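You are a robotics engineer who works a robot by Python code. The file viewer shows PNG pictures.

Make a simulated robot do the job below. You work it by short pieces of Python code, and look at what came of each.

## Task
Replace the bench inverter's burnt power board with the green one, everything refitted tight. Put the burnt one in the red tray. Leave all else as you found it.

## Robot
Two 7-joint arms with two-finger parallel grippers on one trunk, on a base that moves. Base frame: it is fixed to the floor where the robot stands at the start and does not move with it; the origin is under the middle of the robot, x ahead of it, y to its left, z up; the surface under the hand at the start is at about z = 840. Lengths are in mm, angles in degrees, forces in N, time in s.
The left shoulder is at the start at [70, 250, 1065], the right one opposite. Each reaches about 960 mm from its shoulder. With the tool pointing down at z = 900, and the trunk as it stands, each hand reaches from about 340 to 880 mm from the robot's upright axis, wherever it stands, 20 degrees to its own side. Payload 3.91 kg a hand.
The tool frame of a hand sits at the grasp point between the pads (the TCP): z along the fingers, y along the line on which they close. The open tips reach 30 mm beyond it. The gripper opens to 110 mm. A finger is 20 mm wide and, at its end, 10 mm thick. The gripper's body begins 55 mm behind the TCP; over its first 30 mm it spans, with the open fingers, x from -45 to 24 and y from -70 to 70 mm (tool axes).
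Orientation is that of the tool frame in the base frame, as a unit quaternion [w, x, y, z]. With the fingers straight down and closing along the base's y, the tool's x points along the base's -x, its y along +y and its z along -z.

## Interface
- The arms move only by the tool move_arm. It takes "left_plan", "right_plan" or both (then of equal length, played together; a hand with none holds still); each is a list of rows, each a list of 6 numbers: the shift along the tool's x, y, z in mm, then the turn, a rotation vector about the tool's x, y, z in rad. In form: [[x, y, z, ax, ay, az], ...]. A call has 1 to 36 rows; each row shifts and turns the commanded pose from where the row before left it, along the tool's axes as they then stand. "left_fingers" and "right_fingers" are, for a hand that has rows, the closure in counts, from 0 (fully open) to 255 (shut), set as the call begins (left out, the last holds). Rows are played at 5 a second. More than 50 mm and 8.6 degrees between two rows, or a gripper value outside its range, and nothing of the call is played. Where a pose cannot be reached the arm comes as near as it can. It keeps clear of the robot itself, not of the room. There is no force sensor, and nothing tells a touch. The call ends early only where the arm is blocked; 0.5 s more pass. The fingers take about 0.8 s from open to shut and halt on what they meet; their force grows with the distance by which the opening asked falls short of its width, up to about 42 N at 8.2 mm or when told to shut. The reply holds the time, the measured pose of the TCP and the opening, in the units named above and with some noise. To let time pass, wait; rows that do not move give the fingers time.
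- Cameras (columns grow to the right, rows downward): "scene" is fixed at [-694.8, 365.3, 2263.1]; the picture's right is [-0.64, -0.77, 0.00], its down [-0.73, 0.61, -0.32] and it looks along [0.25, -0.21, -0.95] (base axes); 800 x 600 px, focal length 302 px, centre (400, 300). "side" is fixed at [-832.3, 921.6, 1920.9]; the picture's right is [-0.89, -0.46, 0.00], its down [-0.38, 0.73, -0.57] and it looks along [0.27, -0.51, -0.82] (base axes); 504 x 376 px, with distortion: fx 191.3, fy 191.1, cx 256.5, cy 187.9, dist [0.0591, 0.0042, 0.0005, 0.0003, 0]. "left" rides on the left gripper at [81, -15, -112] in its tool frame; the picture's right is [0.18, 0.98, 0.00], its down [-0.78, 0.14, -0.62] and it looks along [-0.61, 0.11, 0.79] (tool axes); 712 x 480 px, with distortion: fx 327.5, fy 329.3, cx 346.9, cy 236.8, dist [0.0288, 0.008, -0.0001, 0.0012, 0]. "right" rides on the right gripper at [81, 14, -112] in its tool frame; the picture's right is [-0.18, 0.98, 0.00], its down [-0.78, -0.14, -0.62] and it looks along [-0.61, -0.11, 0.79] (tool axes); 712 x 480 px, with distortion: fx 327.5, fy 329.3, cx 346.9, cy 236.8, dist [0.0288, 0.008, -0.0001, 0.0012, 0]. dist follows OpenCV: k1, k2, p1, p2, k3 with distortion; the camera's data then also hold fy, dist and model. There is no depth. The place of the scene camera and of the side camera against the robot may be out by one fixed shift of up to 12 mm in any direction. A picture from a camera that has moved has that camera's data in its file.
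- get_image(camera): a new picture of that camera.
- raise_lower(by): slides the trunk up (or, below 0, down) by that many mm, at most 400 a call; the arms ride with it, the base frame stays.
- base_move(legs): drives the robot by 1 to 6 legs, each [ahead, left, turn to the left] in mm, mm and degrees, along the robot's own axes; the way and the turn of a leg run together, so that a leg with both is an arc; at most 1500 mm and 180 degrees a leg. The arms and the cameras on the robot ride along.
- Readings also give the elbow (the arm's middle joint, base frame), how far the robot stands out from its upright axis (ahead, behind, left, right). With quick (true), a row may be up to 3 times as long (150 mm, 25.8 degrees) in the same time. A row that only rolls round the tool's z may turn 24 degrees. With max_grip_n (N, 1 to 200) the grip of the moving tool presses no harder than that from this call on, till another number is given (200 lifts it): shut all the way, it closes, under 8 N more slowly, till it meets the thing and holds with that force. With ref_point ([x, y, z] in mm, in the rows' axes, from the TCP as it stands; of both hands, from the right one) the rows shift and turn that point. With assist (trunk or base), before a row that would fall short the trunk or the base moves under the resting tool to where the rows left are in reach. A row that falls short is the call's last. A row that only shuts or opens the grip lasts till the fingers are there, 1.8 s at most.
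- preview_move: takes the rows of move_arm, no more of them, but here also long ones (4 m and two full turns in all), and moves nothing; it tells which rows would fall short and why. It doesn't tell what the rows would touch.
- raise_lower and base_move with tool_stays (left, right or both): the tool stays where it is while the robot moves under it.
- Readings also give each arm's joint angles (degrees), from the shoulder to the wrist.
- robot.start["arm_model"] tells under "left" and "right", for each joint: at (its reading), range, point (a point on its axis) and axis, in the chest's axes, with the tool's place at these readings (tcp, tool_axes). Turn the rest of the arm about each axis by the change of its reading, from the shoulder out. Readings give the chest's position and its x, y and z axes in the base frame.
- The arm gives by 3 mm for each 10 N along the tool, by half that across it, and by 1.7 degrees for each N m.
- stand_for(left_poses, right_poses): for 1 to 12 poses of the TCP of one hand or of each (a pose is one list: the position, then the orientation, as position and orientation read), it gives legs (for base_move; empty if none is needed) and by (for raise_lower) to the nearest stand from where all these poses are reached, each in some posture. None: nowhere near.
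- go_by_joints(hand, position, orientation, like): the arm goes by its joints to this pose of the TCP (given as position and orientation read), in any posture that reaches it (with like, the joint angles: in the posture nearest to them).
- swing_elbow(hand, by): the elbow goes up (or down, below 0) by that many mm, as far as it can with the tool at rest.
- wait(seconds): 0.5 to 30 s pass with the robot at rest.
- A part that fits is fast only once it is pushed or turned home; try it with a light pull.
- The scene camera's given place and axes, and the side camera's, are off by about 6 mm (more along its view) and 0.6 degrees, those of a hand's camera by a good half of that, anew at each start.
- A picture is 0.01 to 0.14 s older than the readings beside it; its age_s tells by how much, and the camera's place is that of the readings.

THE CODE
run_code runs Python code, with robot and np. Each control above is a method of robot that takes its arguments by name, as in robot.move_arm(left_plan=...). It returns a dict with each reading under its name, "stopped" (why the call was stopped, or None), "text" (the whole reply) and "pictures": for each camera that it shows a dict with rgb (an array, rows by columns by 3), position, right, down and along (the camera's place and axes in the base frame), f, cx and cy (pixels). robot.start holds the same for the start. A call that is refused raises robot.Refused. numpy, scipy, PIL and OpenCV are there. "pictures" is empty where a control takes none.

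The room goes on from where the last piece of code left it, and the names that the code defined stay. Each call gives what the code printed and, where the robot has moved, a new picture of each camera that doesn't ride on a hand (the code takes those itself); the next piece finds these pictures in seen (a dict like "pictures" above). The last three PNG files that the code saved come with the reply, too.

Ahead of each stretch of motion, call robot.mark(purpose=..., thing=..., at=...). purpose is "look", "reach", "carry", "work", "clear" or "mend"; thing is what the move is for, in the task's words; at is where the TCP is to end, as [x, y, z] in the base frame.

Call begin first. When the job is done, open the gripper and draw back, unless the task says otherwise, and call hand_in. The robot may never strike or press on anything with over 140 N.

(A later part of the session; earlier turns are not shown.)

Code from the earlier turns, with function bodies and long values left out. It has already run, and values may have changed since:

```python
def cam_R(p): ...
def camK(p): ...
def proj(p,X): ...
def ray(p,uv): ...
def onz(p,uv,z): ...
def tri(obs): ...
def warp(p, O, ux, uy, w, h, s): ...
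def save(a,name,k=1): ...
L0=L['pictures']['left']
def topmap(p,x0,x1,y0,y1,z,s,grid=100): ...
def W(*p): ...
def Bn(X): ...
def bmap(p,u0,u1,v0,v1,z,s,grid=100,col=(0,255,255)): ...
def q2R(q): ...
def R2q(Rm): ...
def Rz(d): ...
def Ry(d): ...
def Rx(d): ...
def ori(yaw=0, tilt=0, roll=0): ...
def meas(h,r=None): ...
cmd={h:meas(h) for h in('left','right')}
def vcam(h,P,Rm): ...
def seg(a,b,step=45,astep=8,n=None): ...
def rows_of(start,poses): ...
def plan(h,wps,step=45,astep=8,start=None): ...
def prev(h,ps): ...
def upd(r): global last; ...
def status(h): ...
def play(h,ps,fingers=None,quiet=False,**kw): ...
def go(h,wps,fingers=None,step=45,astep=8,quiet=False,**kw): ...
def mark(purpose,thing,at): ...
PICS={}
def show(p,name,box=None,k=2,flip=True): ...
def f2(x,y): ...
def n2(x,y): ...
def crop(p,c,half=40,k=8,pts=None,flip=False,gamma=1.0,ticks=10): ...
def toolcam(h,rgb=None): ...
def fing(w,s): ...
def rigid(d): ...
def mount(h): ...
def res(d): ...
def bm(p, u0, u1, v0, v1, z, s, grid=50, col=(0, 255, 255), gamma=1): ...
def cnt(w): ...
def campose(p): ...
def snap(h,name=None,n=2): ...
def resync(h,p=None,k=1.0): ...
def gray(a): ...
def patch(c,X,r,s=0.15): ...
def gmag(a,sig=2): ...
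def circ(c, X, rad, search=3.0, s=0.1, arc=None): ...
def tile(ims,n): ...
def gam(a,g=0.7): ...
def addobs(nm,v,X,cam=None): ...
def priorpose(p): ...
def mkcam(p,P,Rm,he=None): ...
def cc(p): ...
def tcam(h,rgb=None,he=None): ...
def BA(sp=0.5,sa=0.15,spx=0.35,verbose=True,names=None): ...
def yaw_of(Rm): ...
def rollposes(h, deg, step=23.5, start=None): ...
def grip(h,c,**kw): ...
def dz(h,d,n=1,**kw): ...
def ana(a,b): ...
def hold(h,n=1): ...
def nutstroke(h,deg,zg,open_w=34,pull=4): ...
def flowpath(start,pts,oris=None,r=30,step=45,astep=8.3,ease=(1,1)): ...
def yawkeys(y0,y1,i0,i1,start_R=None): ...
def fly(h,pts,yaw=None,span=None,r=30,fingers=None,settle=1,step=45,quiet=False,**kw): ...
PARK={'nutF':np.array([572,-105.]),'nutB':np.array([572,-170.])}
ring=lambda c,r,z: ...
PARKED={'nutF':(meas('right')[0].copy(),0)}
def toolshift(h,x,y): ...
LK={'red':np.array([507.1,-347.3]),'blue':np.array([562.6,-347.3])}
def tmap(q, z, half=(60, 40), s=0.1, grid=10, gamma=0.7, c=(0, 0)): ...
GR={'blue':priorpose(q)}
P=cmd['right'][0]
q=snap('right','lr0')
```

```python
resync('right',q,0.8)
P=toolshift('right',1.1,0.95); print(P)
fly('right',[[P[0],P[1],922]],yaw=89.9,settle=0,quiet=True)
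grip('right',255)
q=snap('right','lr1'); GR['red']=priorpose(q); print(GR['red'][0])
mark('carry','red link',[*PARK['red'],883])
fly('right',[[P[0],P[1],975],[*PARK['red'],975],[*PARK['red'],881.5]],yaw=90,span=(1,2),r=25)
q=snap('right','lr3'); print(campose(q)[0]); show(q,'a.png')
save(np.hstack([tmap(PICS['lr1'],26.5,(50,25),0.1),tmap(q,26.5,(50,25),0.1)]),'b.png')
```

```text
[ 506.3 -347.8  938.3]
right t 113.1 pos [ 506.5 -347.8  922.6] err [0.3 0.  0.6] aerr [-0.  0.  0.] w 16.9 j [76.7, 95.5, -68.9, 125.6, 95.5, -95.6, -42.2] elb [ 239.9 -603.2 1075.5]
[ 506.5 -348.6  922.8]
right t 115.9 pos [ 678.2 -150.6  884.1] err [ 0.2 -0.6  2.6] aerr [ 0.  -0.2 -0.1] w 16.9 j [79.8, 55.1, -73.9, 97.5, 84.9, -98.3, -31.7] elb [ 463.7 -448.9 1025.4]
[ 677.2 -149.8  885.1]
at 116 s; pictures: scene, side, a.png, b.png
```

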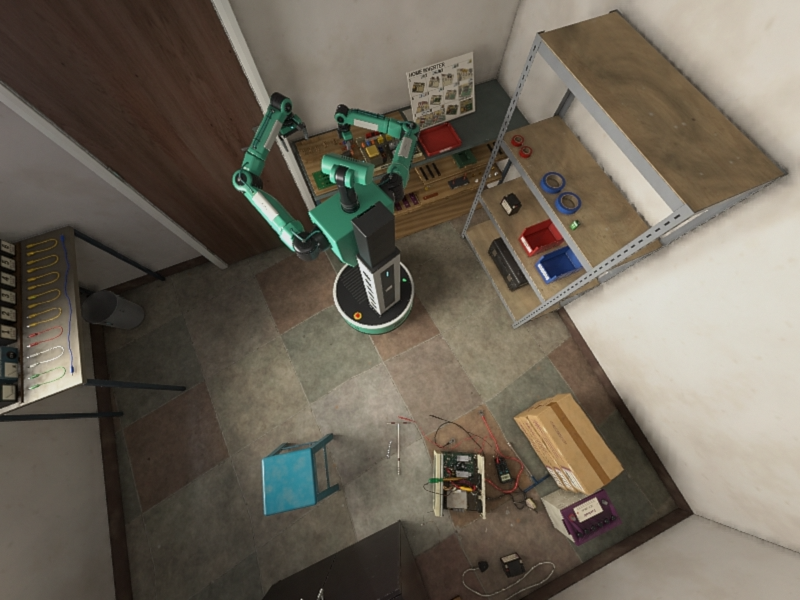

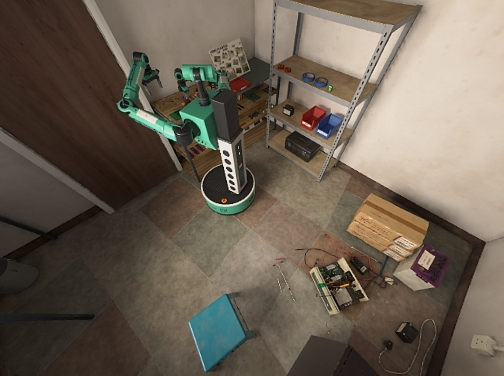

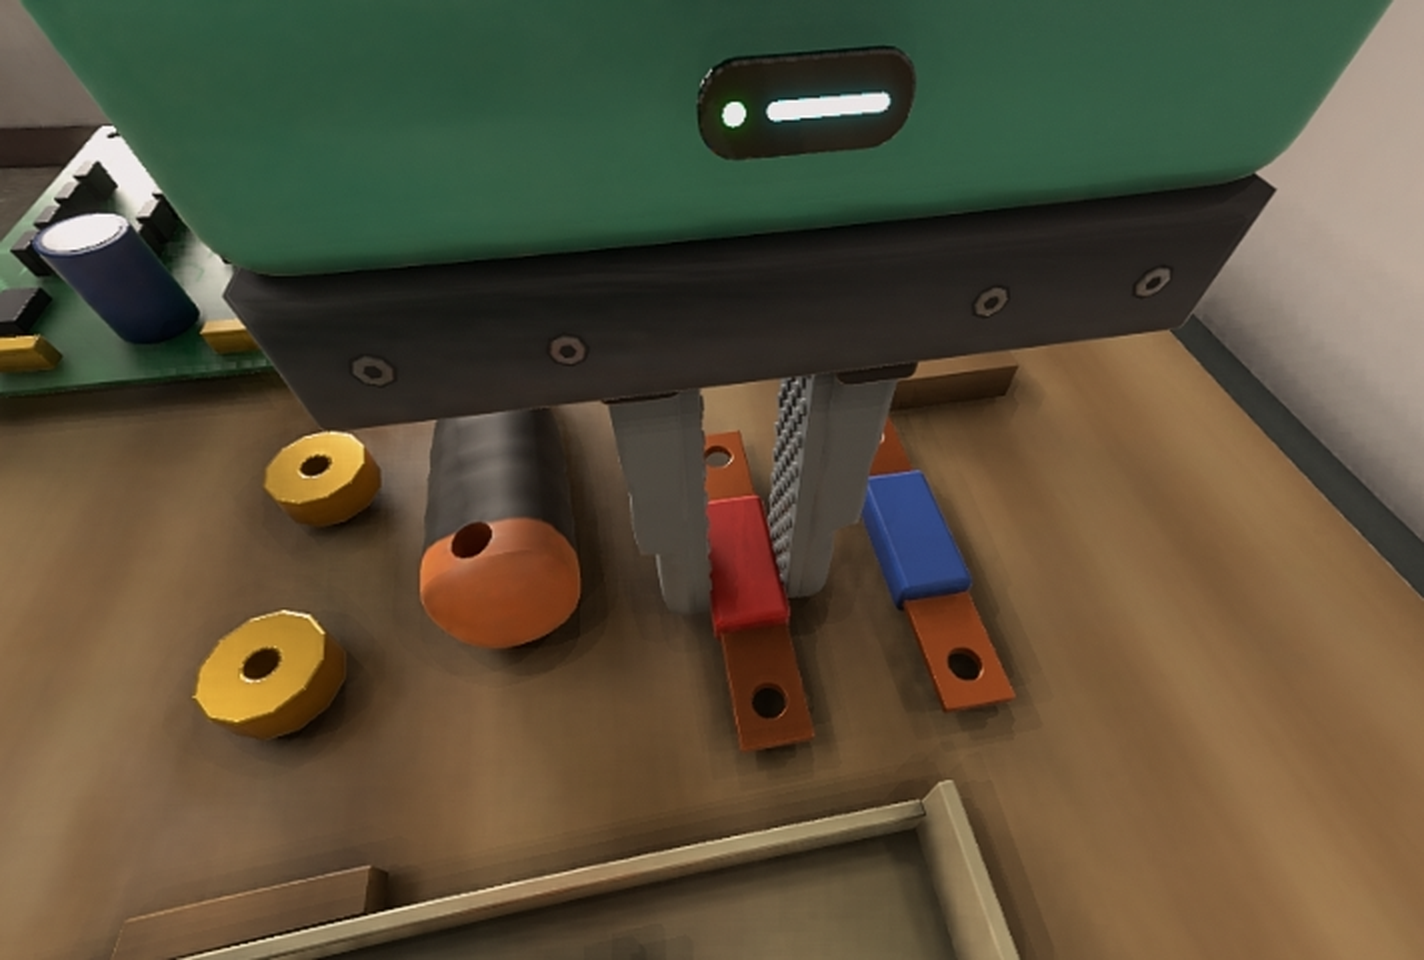

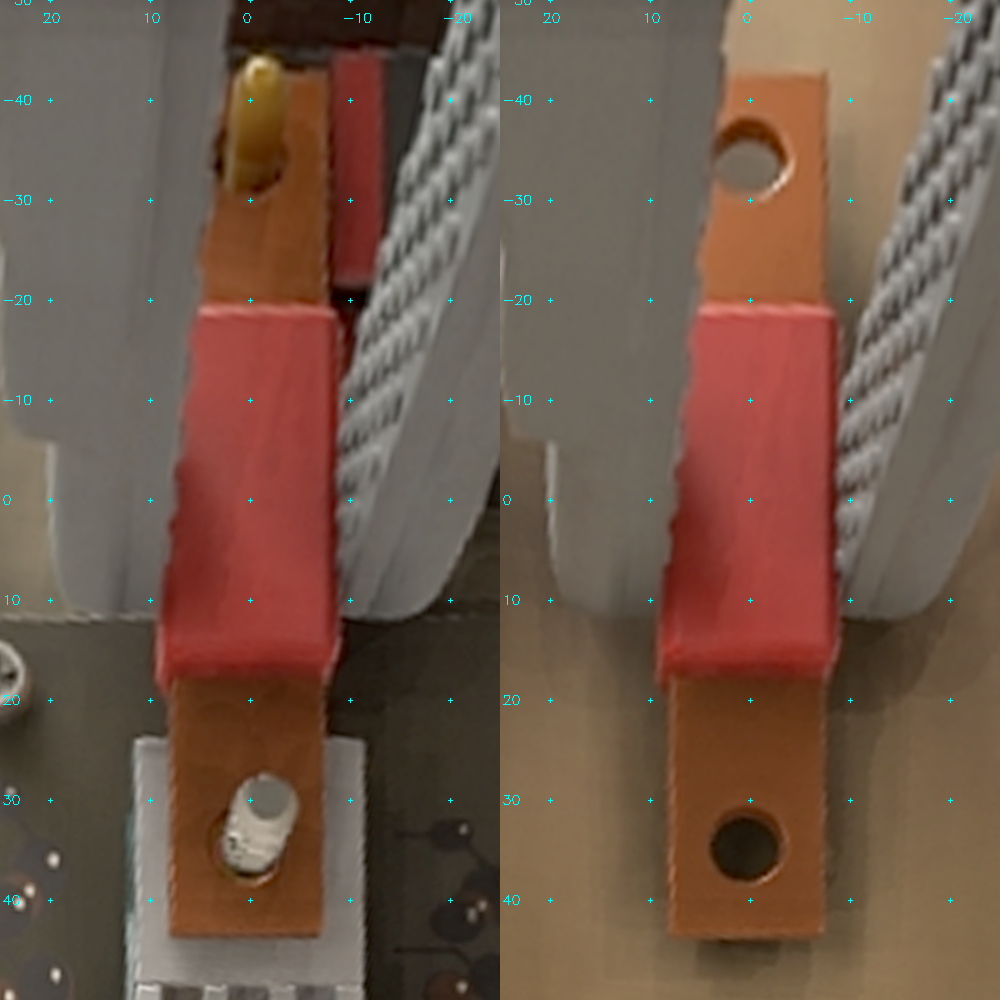

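```python
PARKED['red']=(meas('right')[0].copy(),90)
mark('clear','red link',[*PARK['red'],884])
dz('right',2.5,fingers=cnt(32),quiet=True)
HS={'F':np.array([507.1,-397.]),'B':np.array([562.6,-397.])}
mark('reach','back heat sink',[*HS['B'],910])
P=cmd['right'][0]
ps=flowpath(cmd['right'],[[P[0],P[1],975],[*HS['B'],975],[*HS['B'],943]],None)
play('right',ps[:3],quiet=True); play('right',ps[3:]+[ps[-1]],fingers=cnt(37))
q=snap('right','hb0'); print(campose(q)[0]); show(q,'a.png')
save(tmap(q,priorpose(q)[0][2]-893.5,(55,40),0.1,c=(15,0)),'b.png')
```

```text
right t 120.0 pos [ 563.  -396.6  943.3] err [0.4 0.4 0.3] aerr [ 0.1  0.1 -0.1] w 37.0 j [77.8, 92.8, -67.0, 112.6, 94.7, -99.6, -52.6] elb [ 260.  -599.  1071.3]
[ 562.9 -396.4  944.2]
at 120 s; pictures: scene, side, a.png, b.png
```

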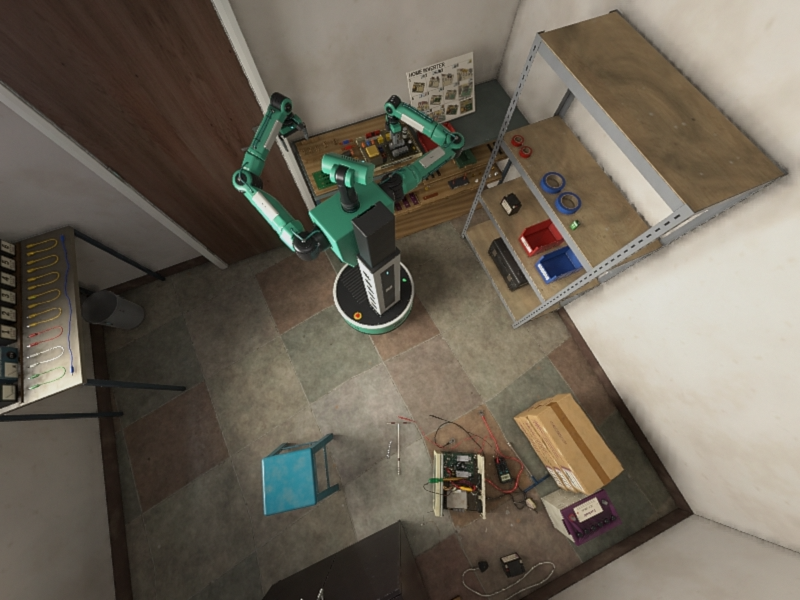

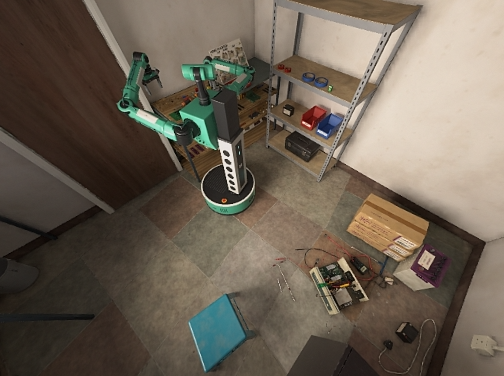

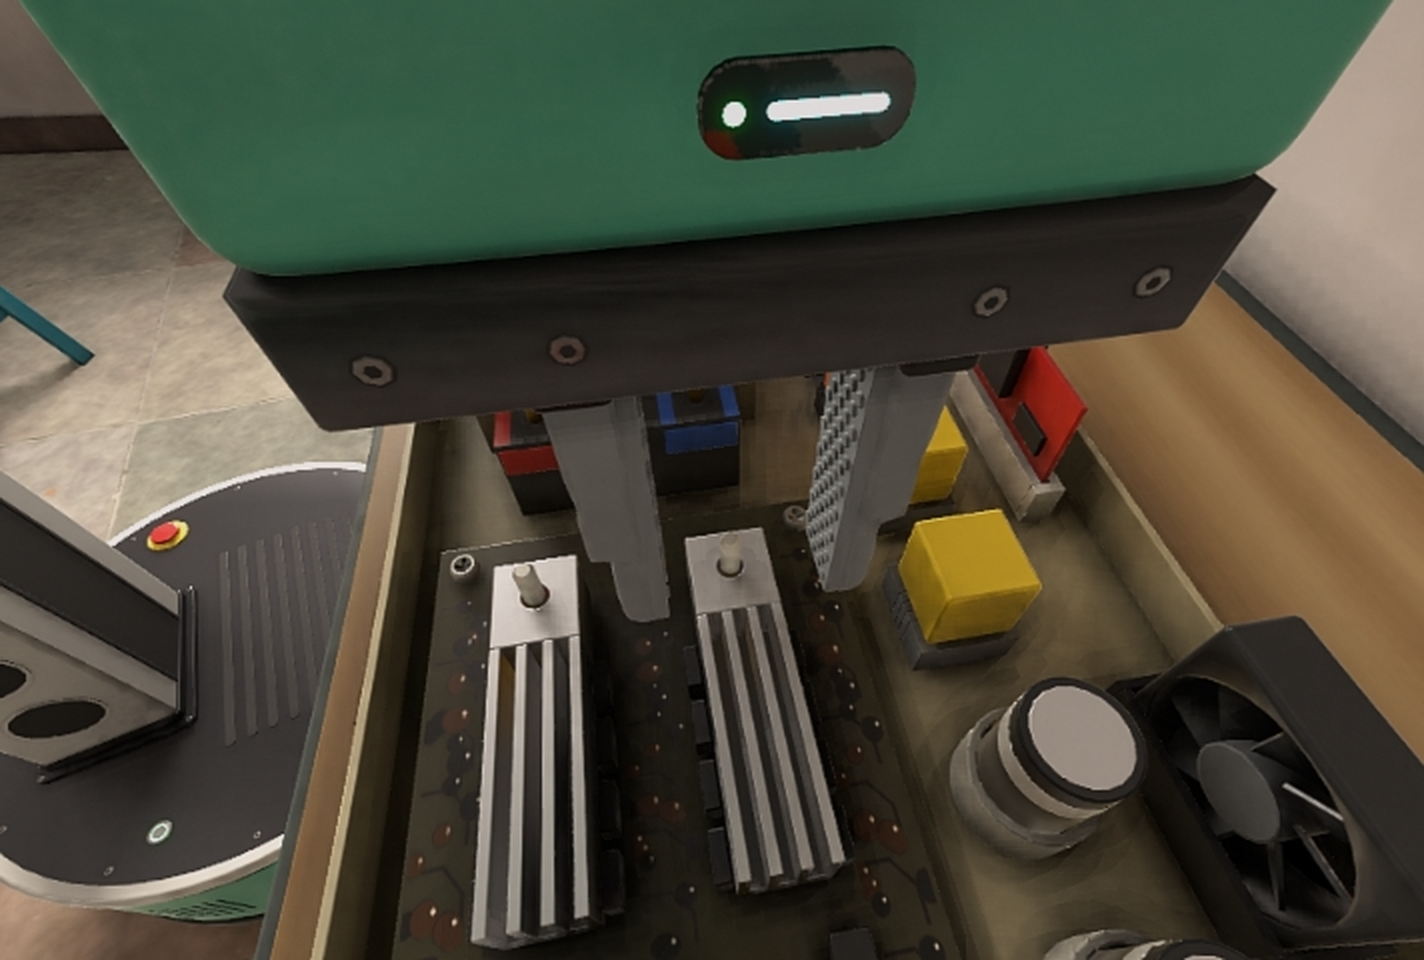

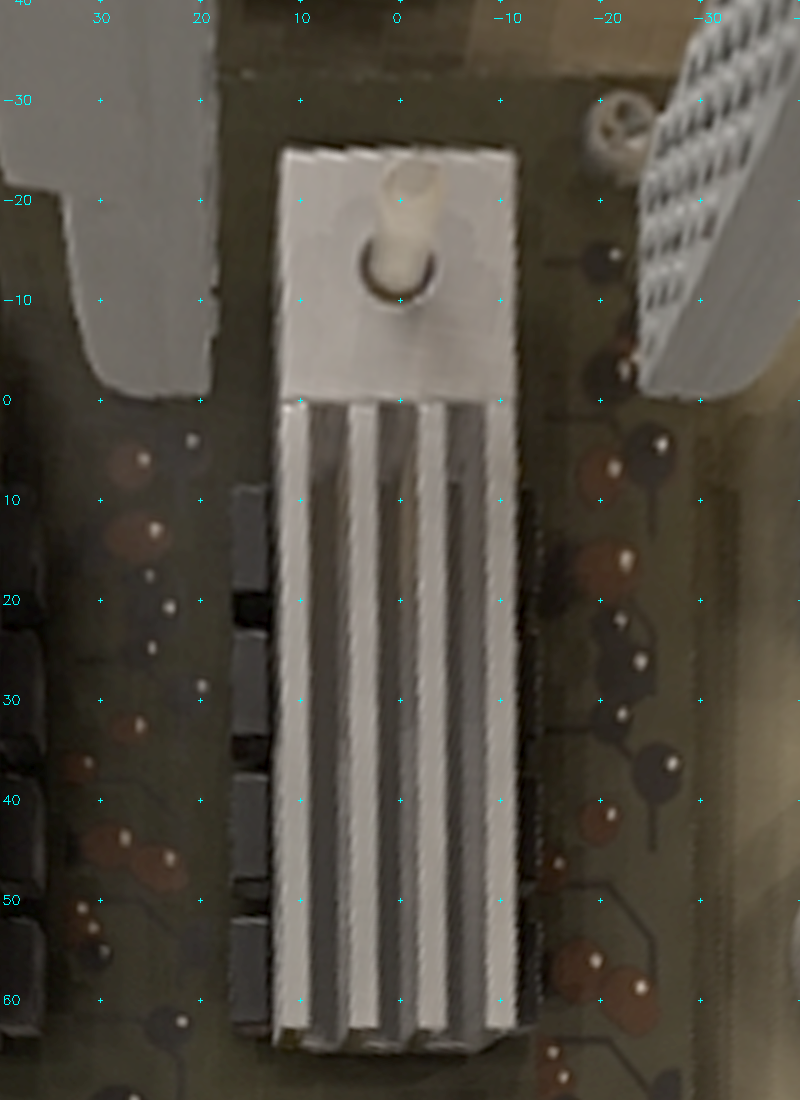

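```python
resync('right',q,0.8)
P=toolshift('right',-11.3,0.25); print(P)
fly('right',[[P[0],P[1],925],[P[0],P[1],910]],yaw=89.8,settle=0,quiet=True,r=8)
grip('right',255)
q=snap('right','hb1'); GR['hB']=priorpose(q); print(GR['hB'][0])
PARK['hB']=np.array([518,-105.]); PARK['hF']=np.array([464,-105.])
mark('carry','back heat sink',[*PARK['hB'],894])
P=cmd['right'][0]
fly('right',[[P[0],P[1],956]],step=14)
q=snap('right','hb2'); print(campose(q)[0]); show(q,'a.png')
save(np.hstack([tmap(PICS['hb1'],16.5,(50,25),0.1,c=(28,0)),tmap(q,16.5,(50,25),0.1,c=(28,0))]),'b.png')
```

```text
[ 562.6 -385.3  943.6]
right t 121.6 pos [ 562.8 -385.7  910.4] err [ 0.1 -0.4  0.4] aerr [-0.1 -0.3  0.1] w 23.9 j [74.7, 92.8, -69.2, 114.6, 92.6, -94.5, -50.9] elb [ 257.6 -600.1 1070.6]
[ 562.2 -385.8  909.9]
right t 122.8 pos [ 562.8 -385.7  955.9] err [ 0.1 -0.4 -0.1] aerr [-0.1 -0.3  0.1] w 23.9 j [77.6, 91.6, -64.6, 113.6, 95.2, -101.5, -50.3] elb [ 267.7 -599.2 1073.3]
[ 562.7 -384.8  954.6]
at 123 s; pictures: scene, side, a.png, b.png
```

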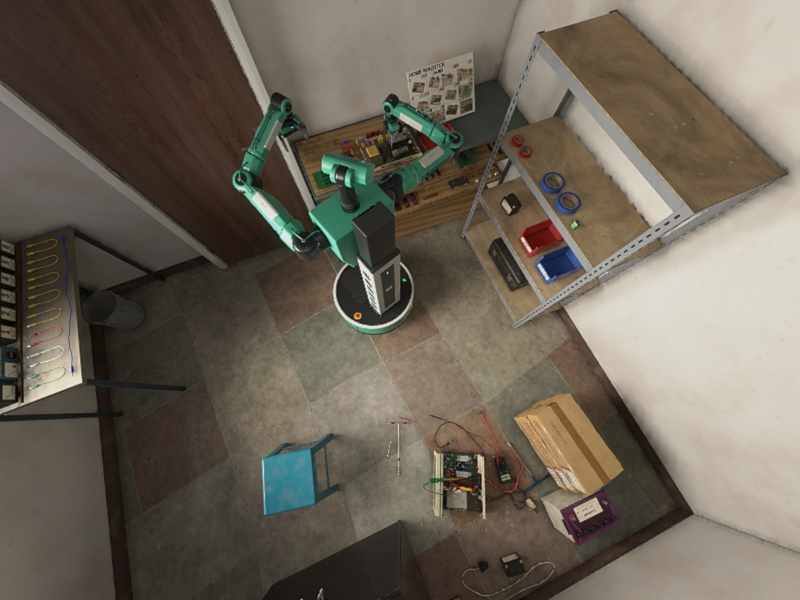

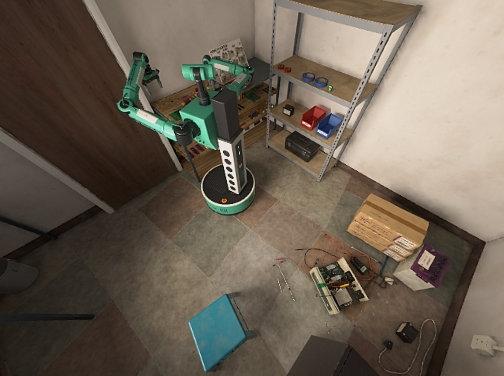

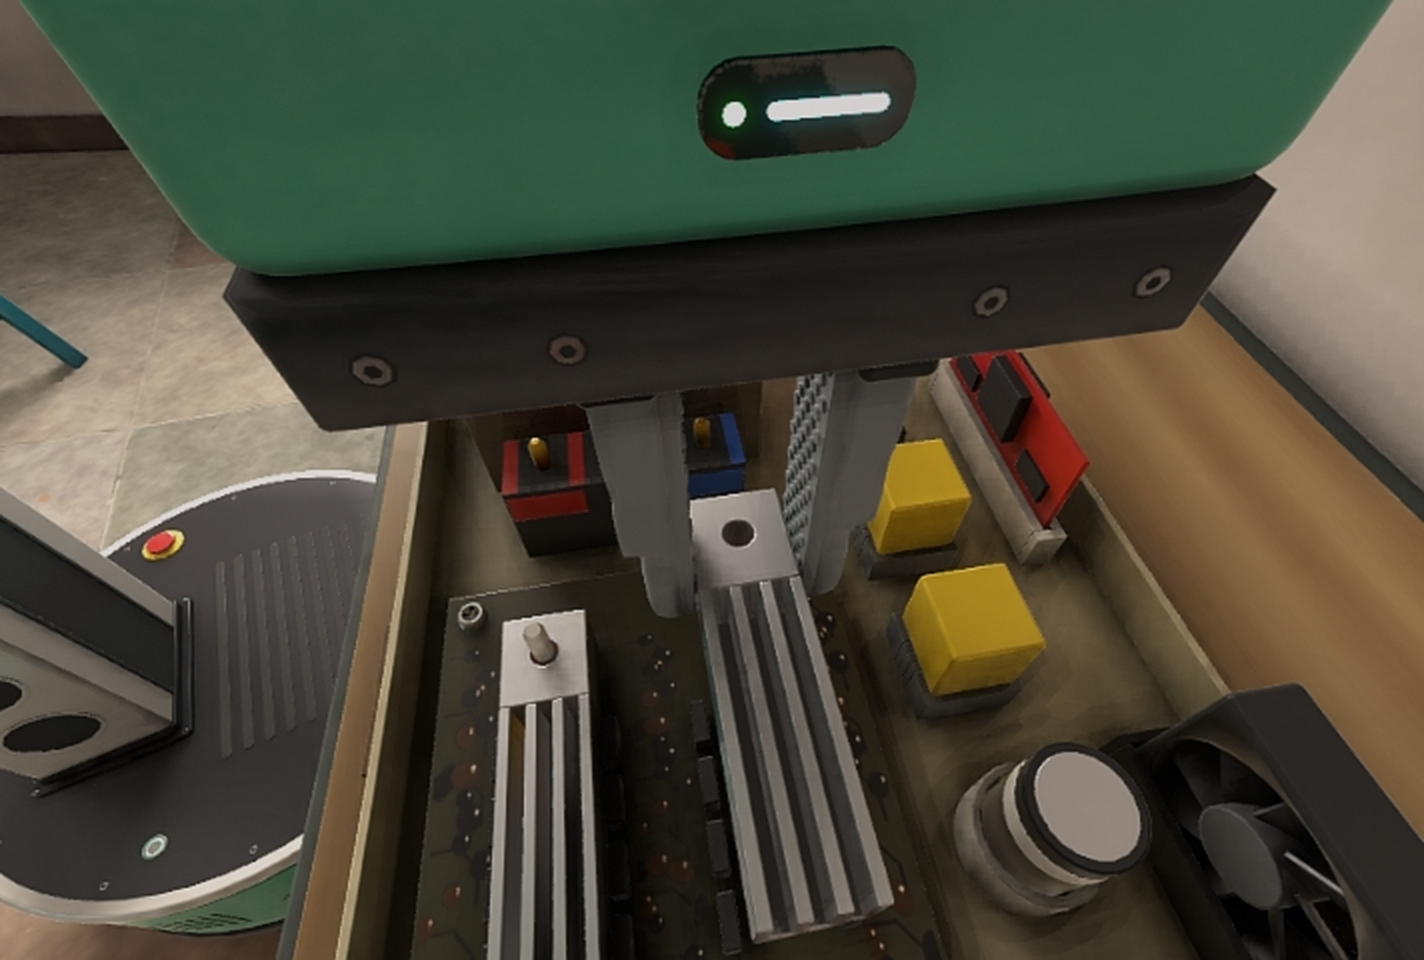

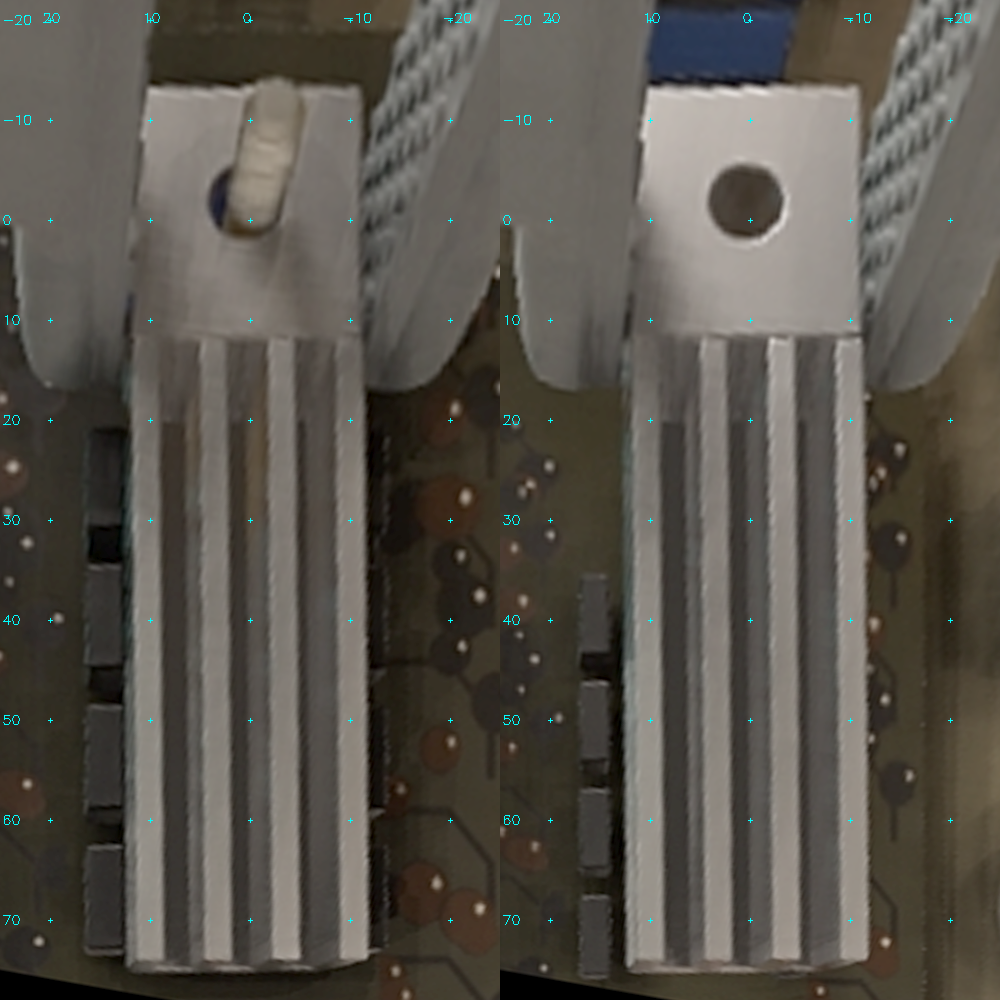

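```python
P=cmd['right'][0]
fly('right',[[P[0],P[1],985],[*PARK['hB'],985],[*PARK['hB'],892]],yaw=90,r=25)
q=snap('right','hb3'); print(campose(q)[0]); show(q,'a.png')
```

```text
right t 125.6 pos [ 517.  -106.   892.9] err [-1.  -1.   0.9] aerr [-0.1 -0.3 -0.1] w 23.9 j [83.7, 58.4, -78.5, 125.4, 90.3, -96.9, -6.2] elb [ 451.4 -467.5 1040.5]
[ 516.7 -106.9  892.3]
at 126 s; pictures: scene, side, a.png
```

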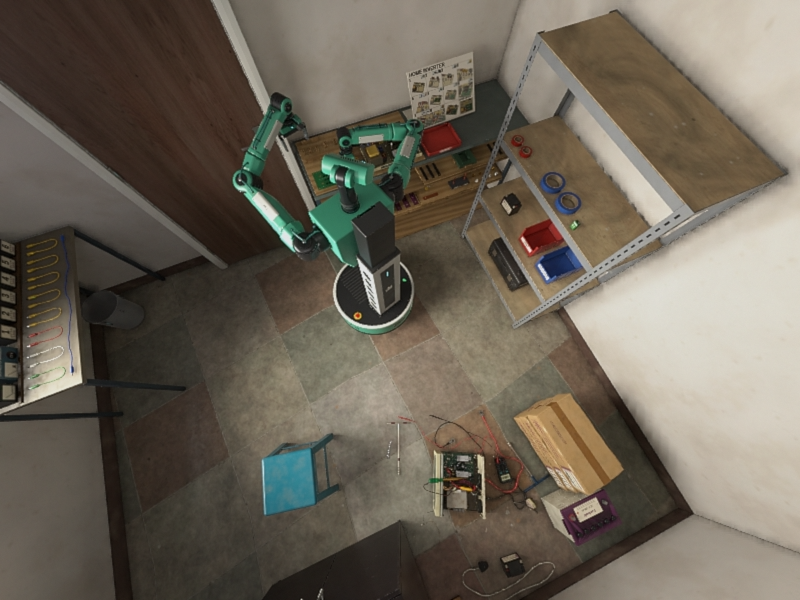

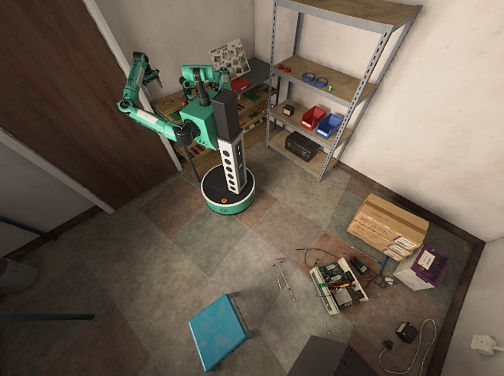

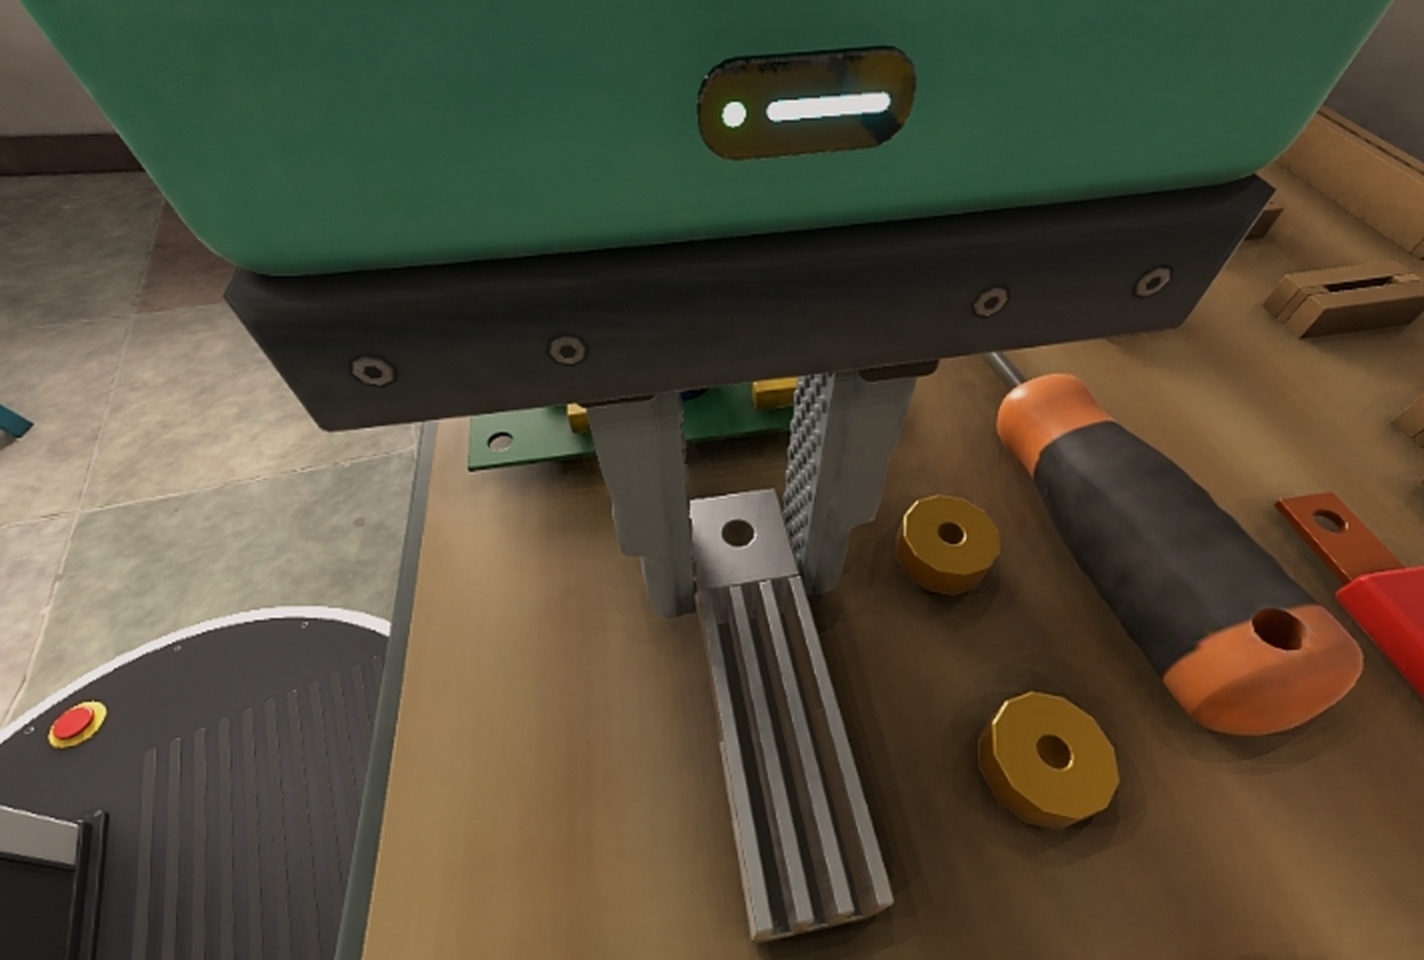

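```python
dz('right',-2)
PARKED['hB']=(meas('right')[0].copy(),90)
mark('clear','back heat sink',[*PARK['hB'],893])
dz('right',1.5,fingers=cnt(37),quiet=True)
HS['F']=np.array([507.1,-385.3])
mark('reach','front heat sink',[*HS['F'],910])
P=cmd['right'][0]
fly('right',[[P[0],P[1],972],[*HS['F'],972],[*HS['F'],943]],yaw=90,r=25)
q=snap('right','hf0'); print(campose(q)[0]); show(q,'a.png')
save(tmap(q,priorpose(q)[0][2]-893.5,(55,40),0.1,c=(25,0)),'b.png')
```

```text
right t 126.0 pos [ 517.1 -106.   892.9] err [-0.9 -1.   2.9] aerr [-0.  -0.3 -0.1] w 23.9 j [83.7, 58.4, -78.5, 125.4, 90.3, -96.9, -6.3] elb [ 451.4 -467.5 1040.5]
right t 129.6 pos [ 506.6 -385.7  943.7] err [-0.5 -0.4  0.7] aerr [ 0.  -0.3 -0.1] w 37.6 j [83.8, 98.8, -71.5, 122.6, 97.2, -99.6, -48.4] elb [ 217.5 -609.9 1068.6]
[ 508.2 -385.6  942.6]
at 130 s; pictures: scene, side, a.png, b.png
```

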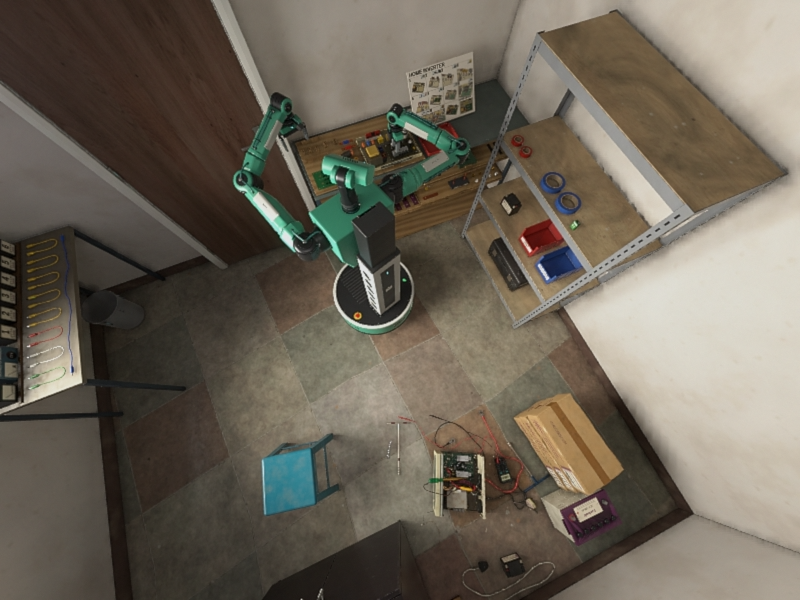

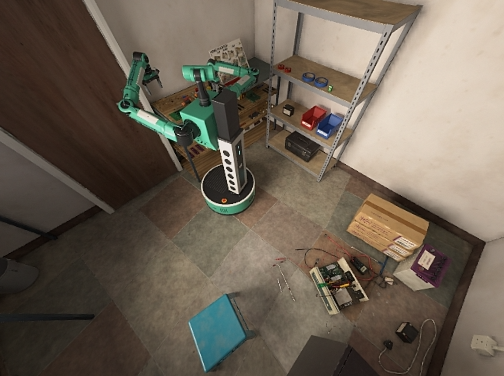

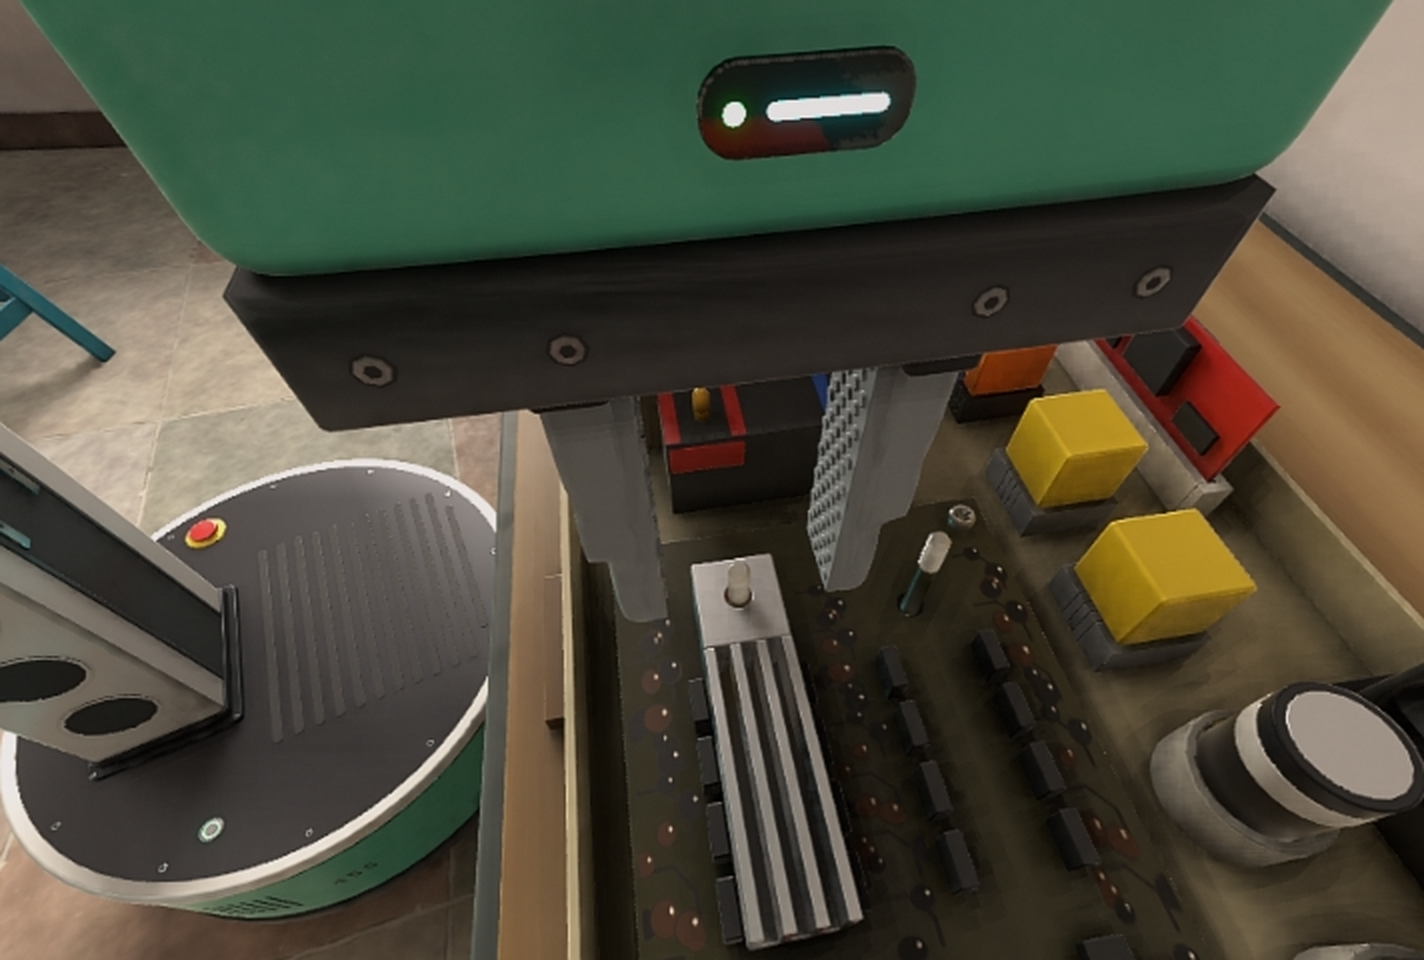

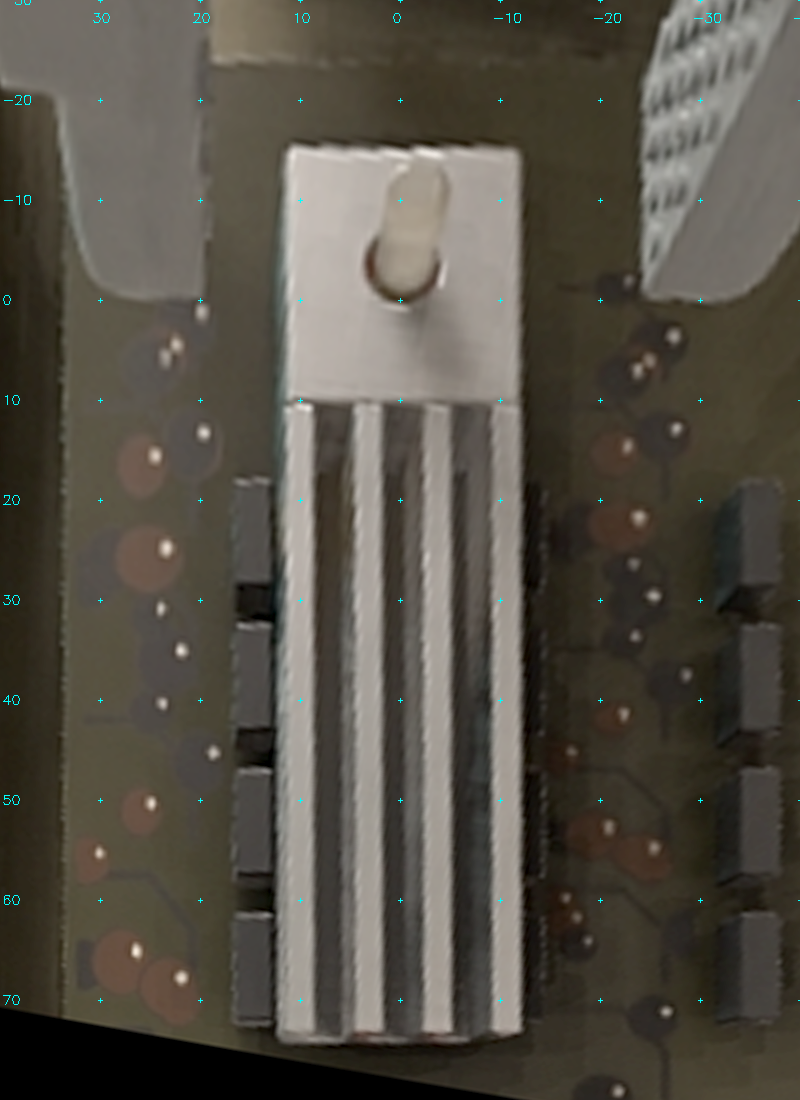

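```python
resync('right',q,0.8)
P=toolshift('right',-1.4,-0.2); print(P)
fly('right',[[P[0],P[1],925],[P[0],P[1],910]],yaw=89.8,settle=0,quiet=True,r=8)
grip('right',255)
q=snap('right','hf1'); GR['hF']=priorpose(q); print(GR['hF'][0])
mark('carry','front heat sink',[*PARK['hF'],893])
P=cmd['right'][0]
fly('right',[[P[0],P[1],956]],step=14)
q=snap('right','hf2')
fly('right',[[P[0],P[1],985],[*PARK['hF'],985],[*PARK['hF'],891]],yaw=90,r=25)
q=snap('right','hf3'); print(campose(q)[0]); show(q,'a.png'); show(PICS['hf2'],'b.png')
```

```text
[ 507.6 -384.2  943.1]
right t 131.2 pos [ 506.6 -385.4  909.3] err [-0.9 -1.2 -0.7] aerr [-0.  -0.   0.1] w 23.4 j [81.4, 99.5, -76.2, 123.4, 94.0, -93.6, -48.8] elb [ 215.  -612.1 1076.6]
[ 506.7 -385.9  909.9]
right t 132.5 pos [ 508.2 -384.4  955.4] err [ 0.6 -0.2 -0.6] aerr [-0.3  0.4  0.4] w 23.4 j [83.7, 98.1, -70.5, 122.2, 97.8, -101.0, -48.1] elb [ 220.9 -609.9 1079.4]
right t 135.3 pos [ 461.8 -105.5  891.8] err [-2.2 -0.5  0.8] aerr [-0.2 -0.   0. ] w 23.4 j [79.1, 58.9, -74.3, 134.0, 90.2, -98.6, 1.3] elb [ 452.  -472.3 1029.3]
[ 462.4 -105.8  892. ]
at 135 s; pictures: scene, side, a.png, b.png
```

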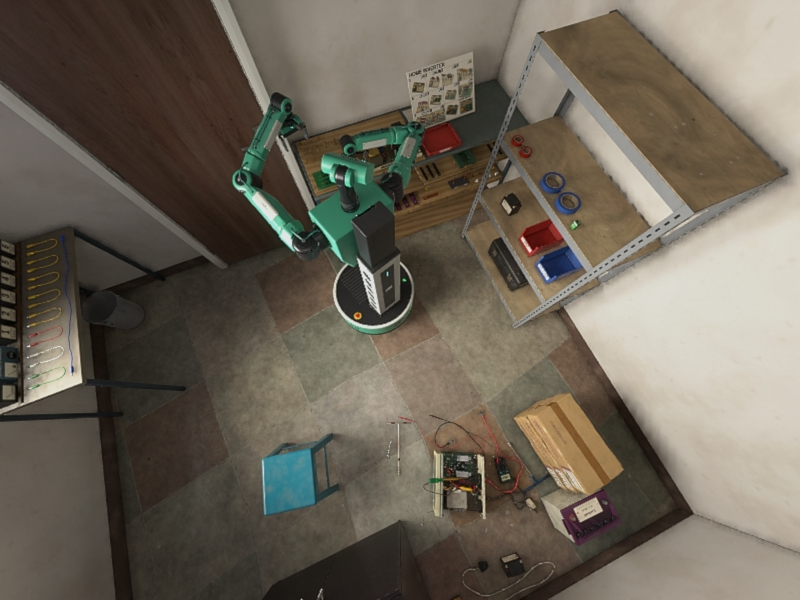

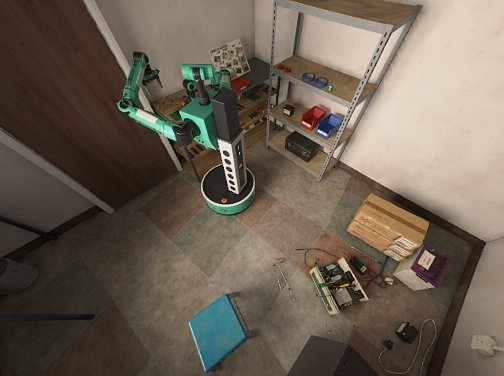

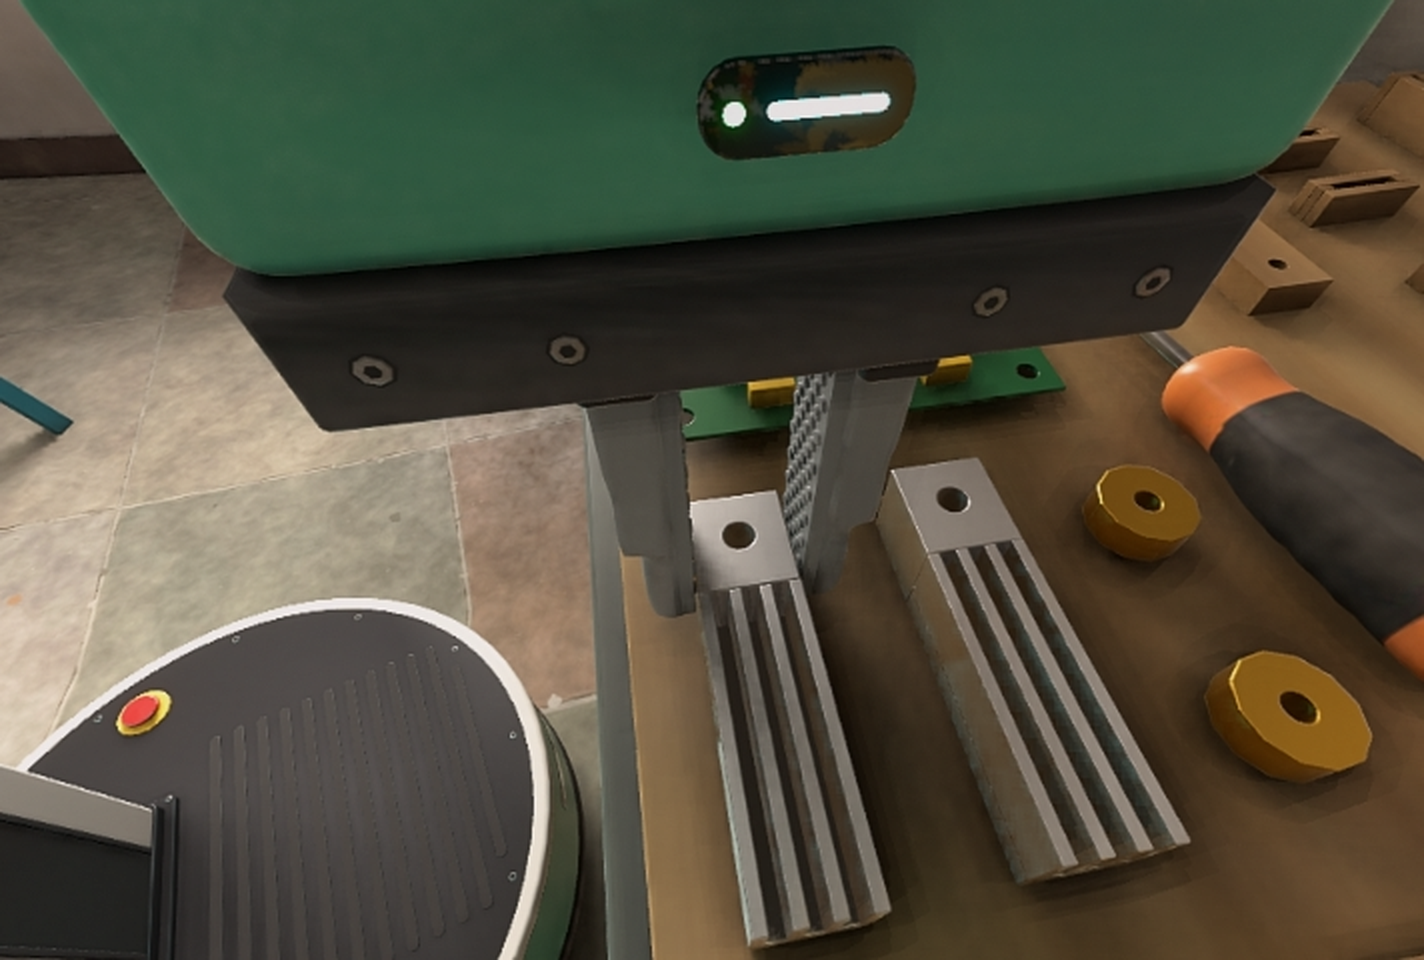

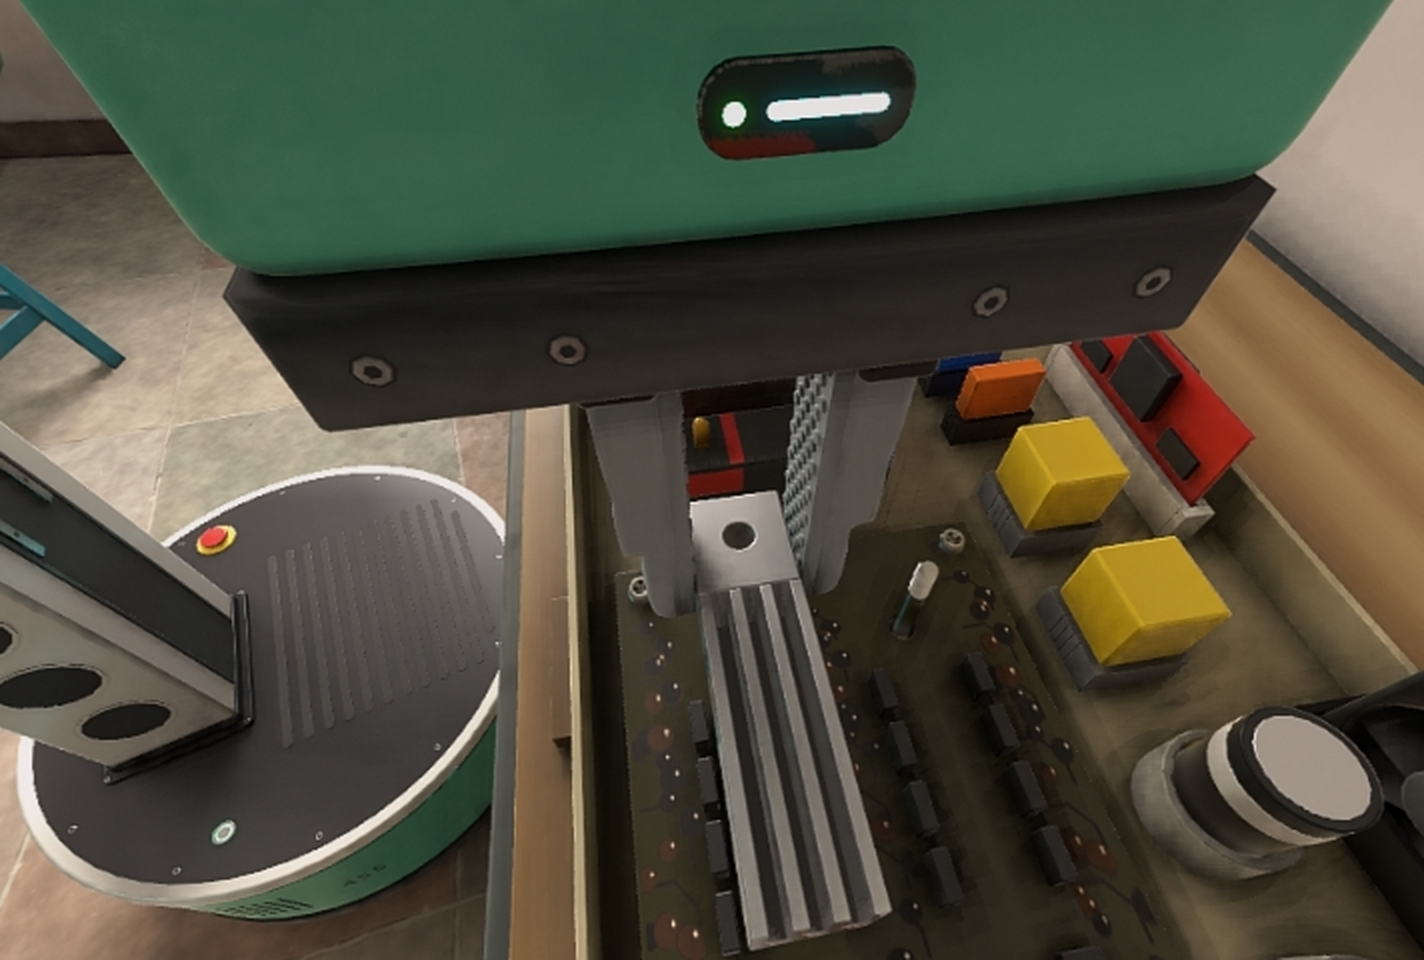

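```python
PARKED['hF']=(priorpose(q)[0].copy(),90)
save(tile([bm(cc(PICS[v]),590,660,-185,50,867,0.16,10,gamma=0.7) for v in('nf_park','nb_down','lr3')],1),'a.png')
save(tile([bm(cc(PICS[v]),590,660,-185,50,867,0.16,10,gamma=0.7) for v in('hb3','R0','L0')],1),'b.png')
tcL=tcam('left')
row=[]
for s in(-1,1):
    qq=proj(tcL,fing(110,s)); row.append(crop(L0,qq.mean(0)-[0,8],(48,40),8,qq))
save(np.hstack(row),'c.png')
```

```text
at 135 s; pictures: a.png, b.png, c.png
```

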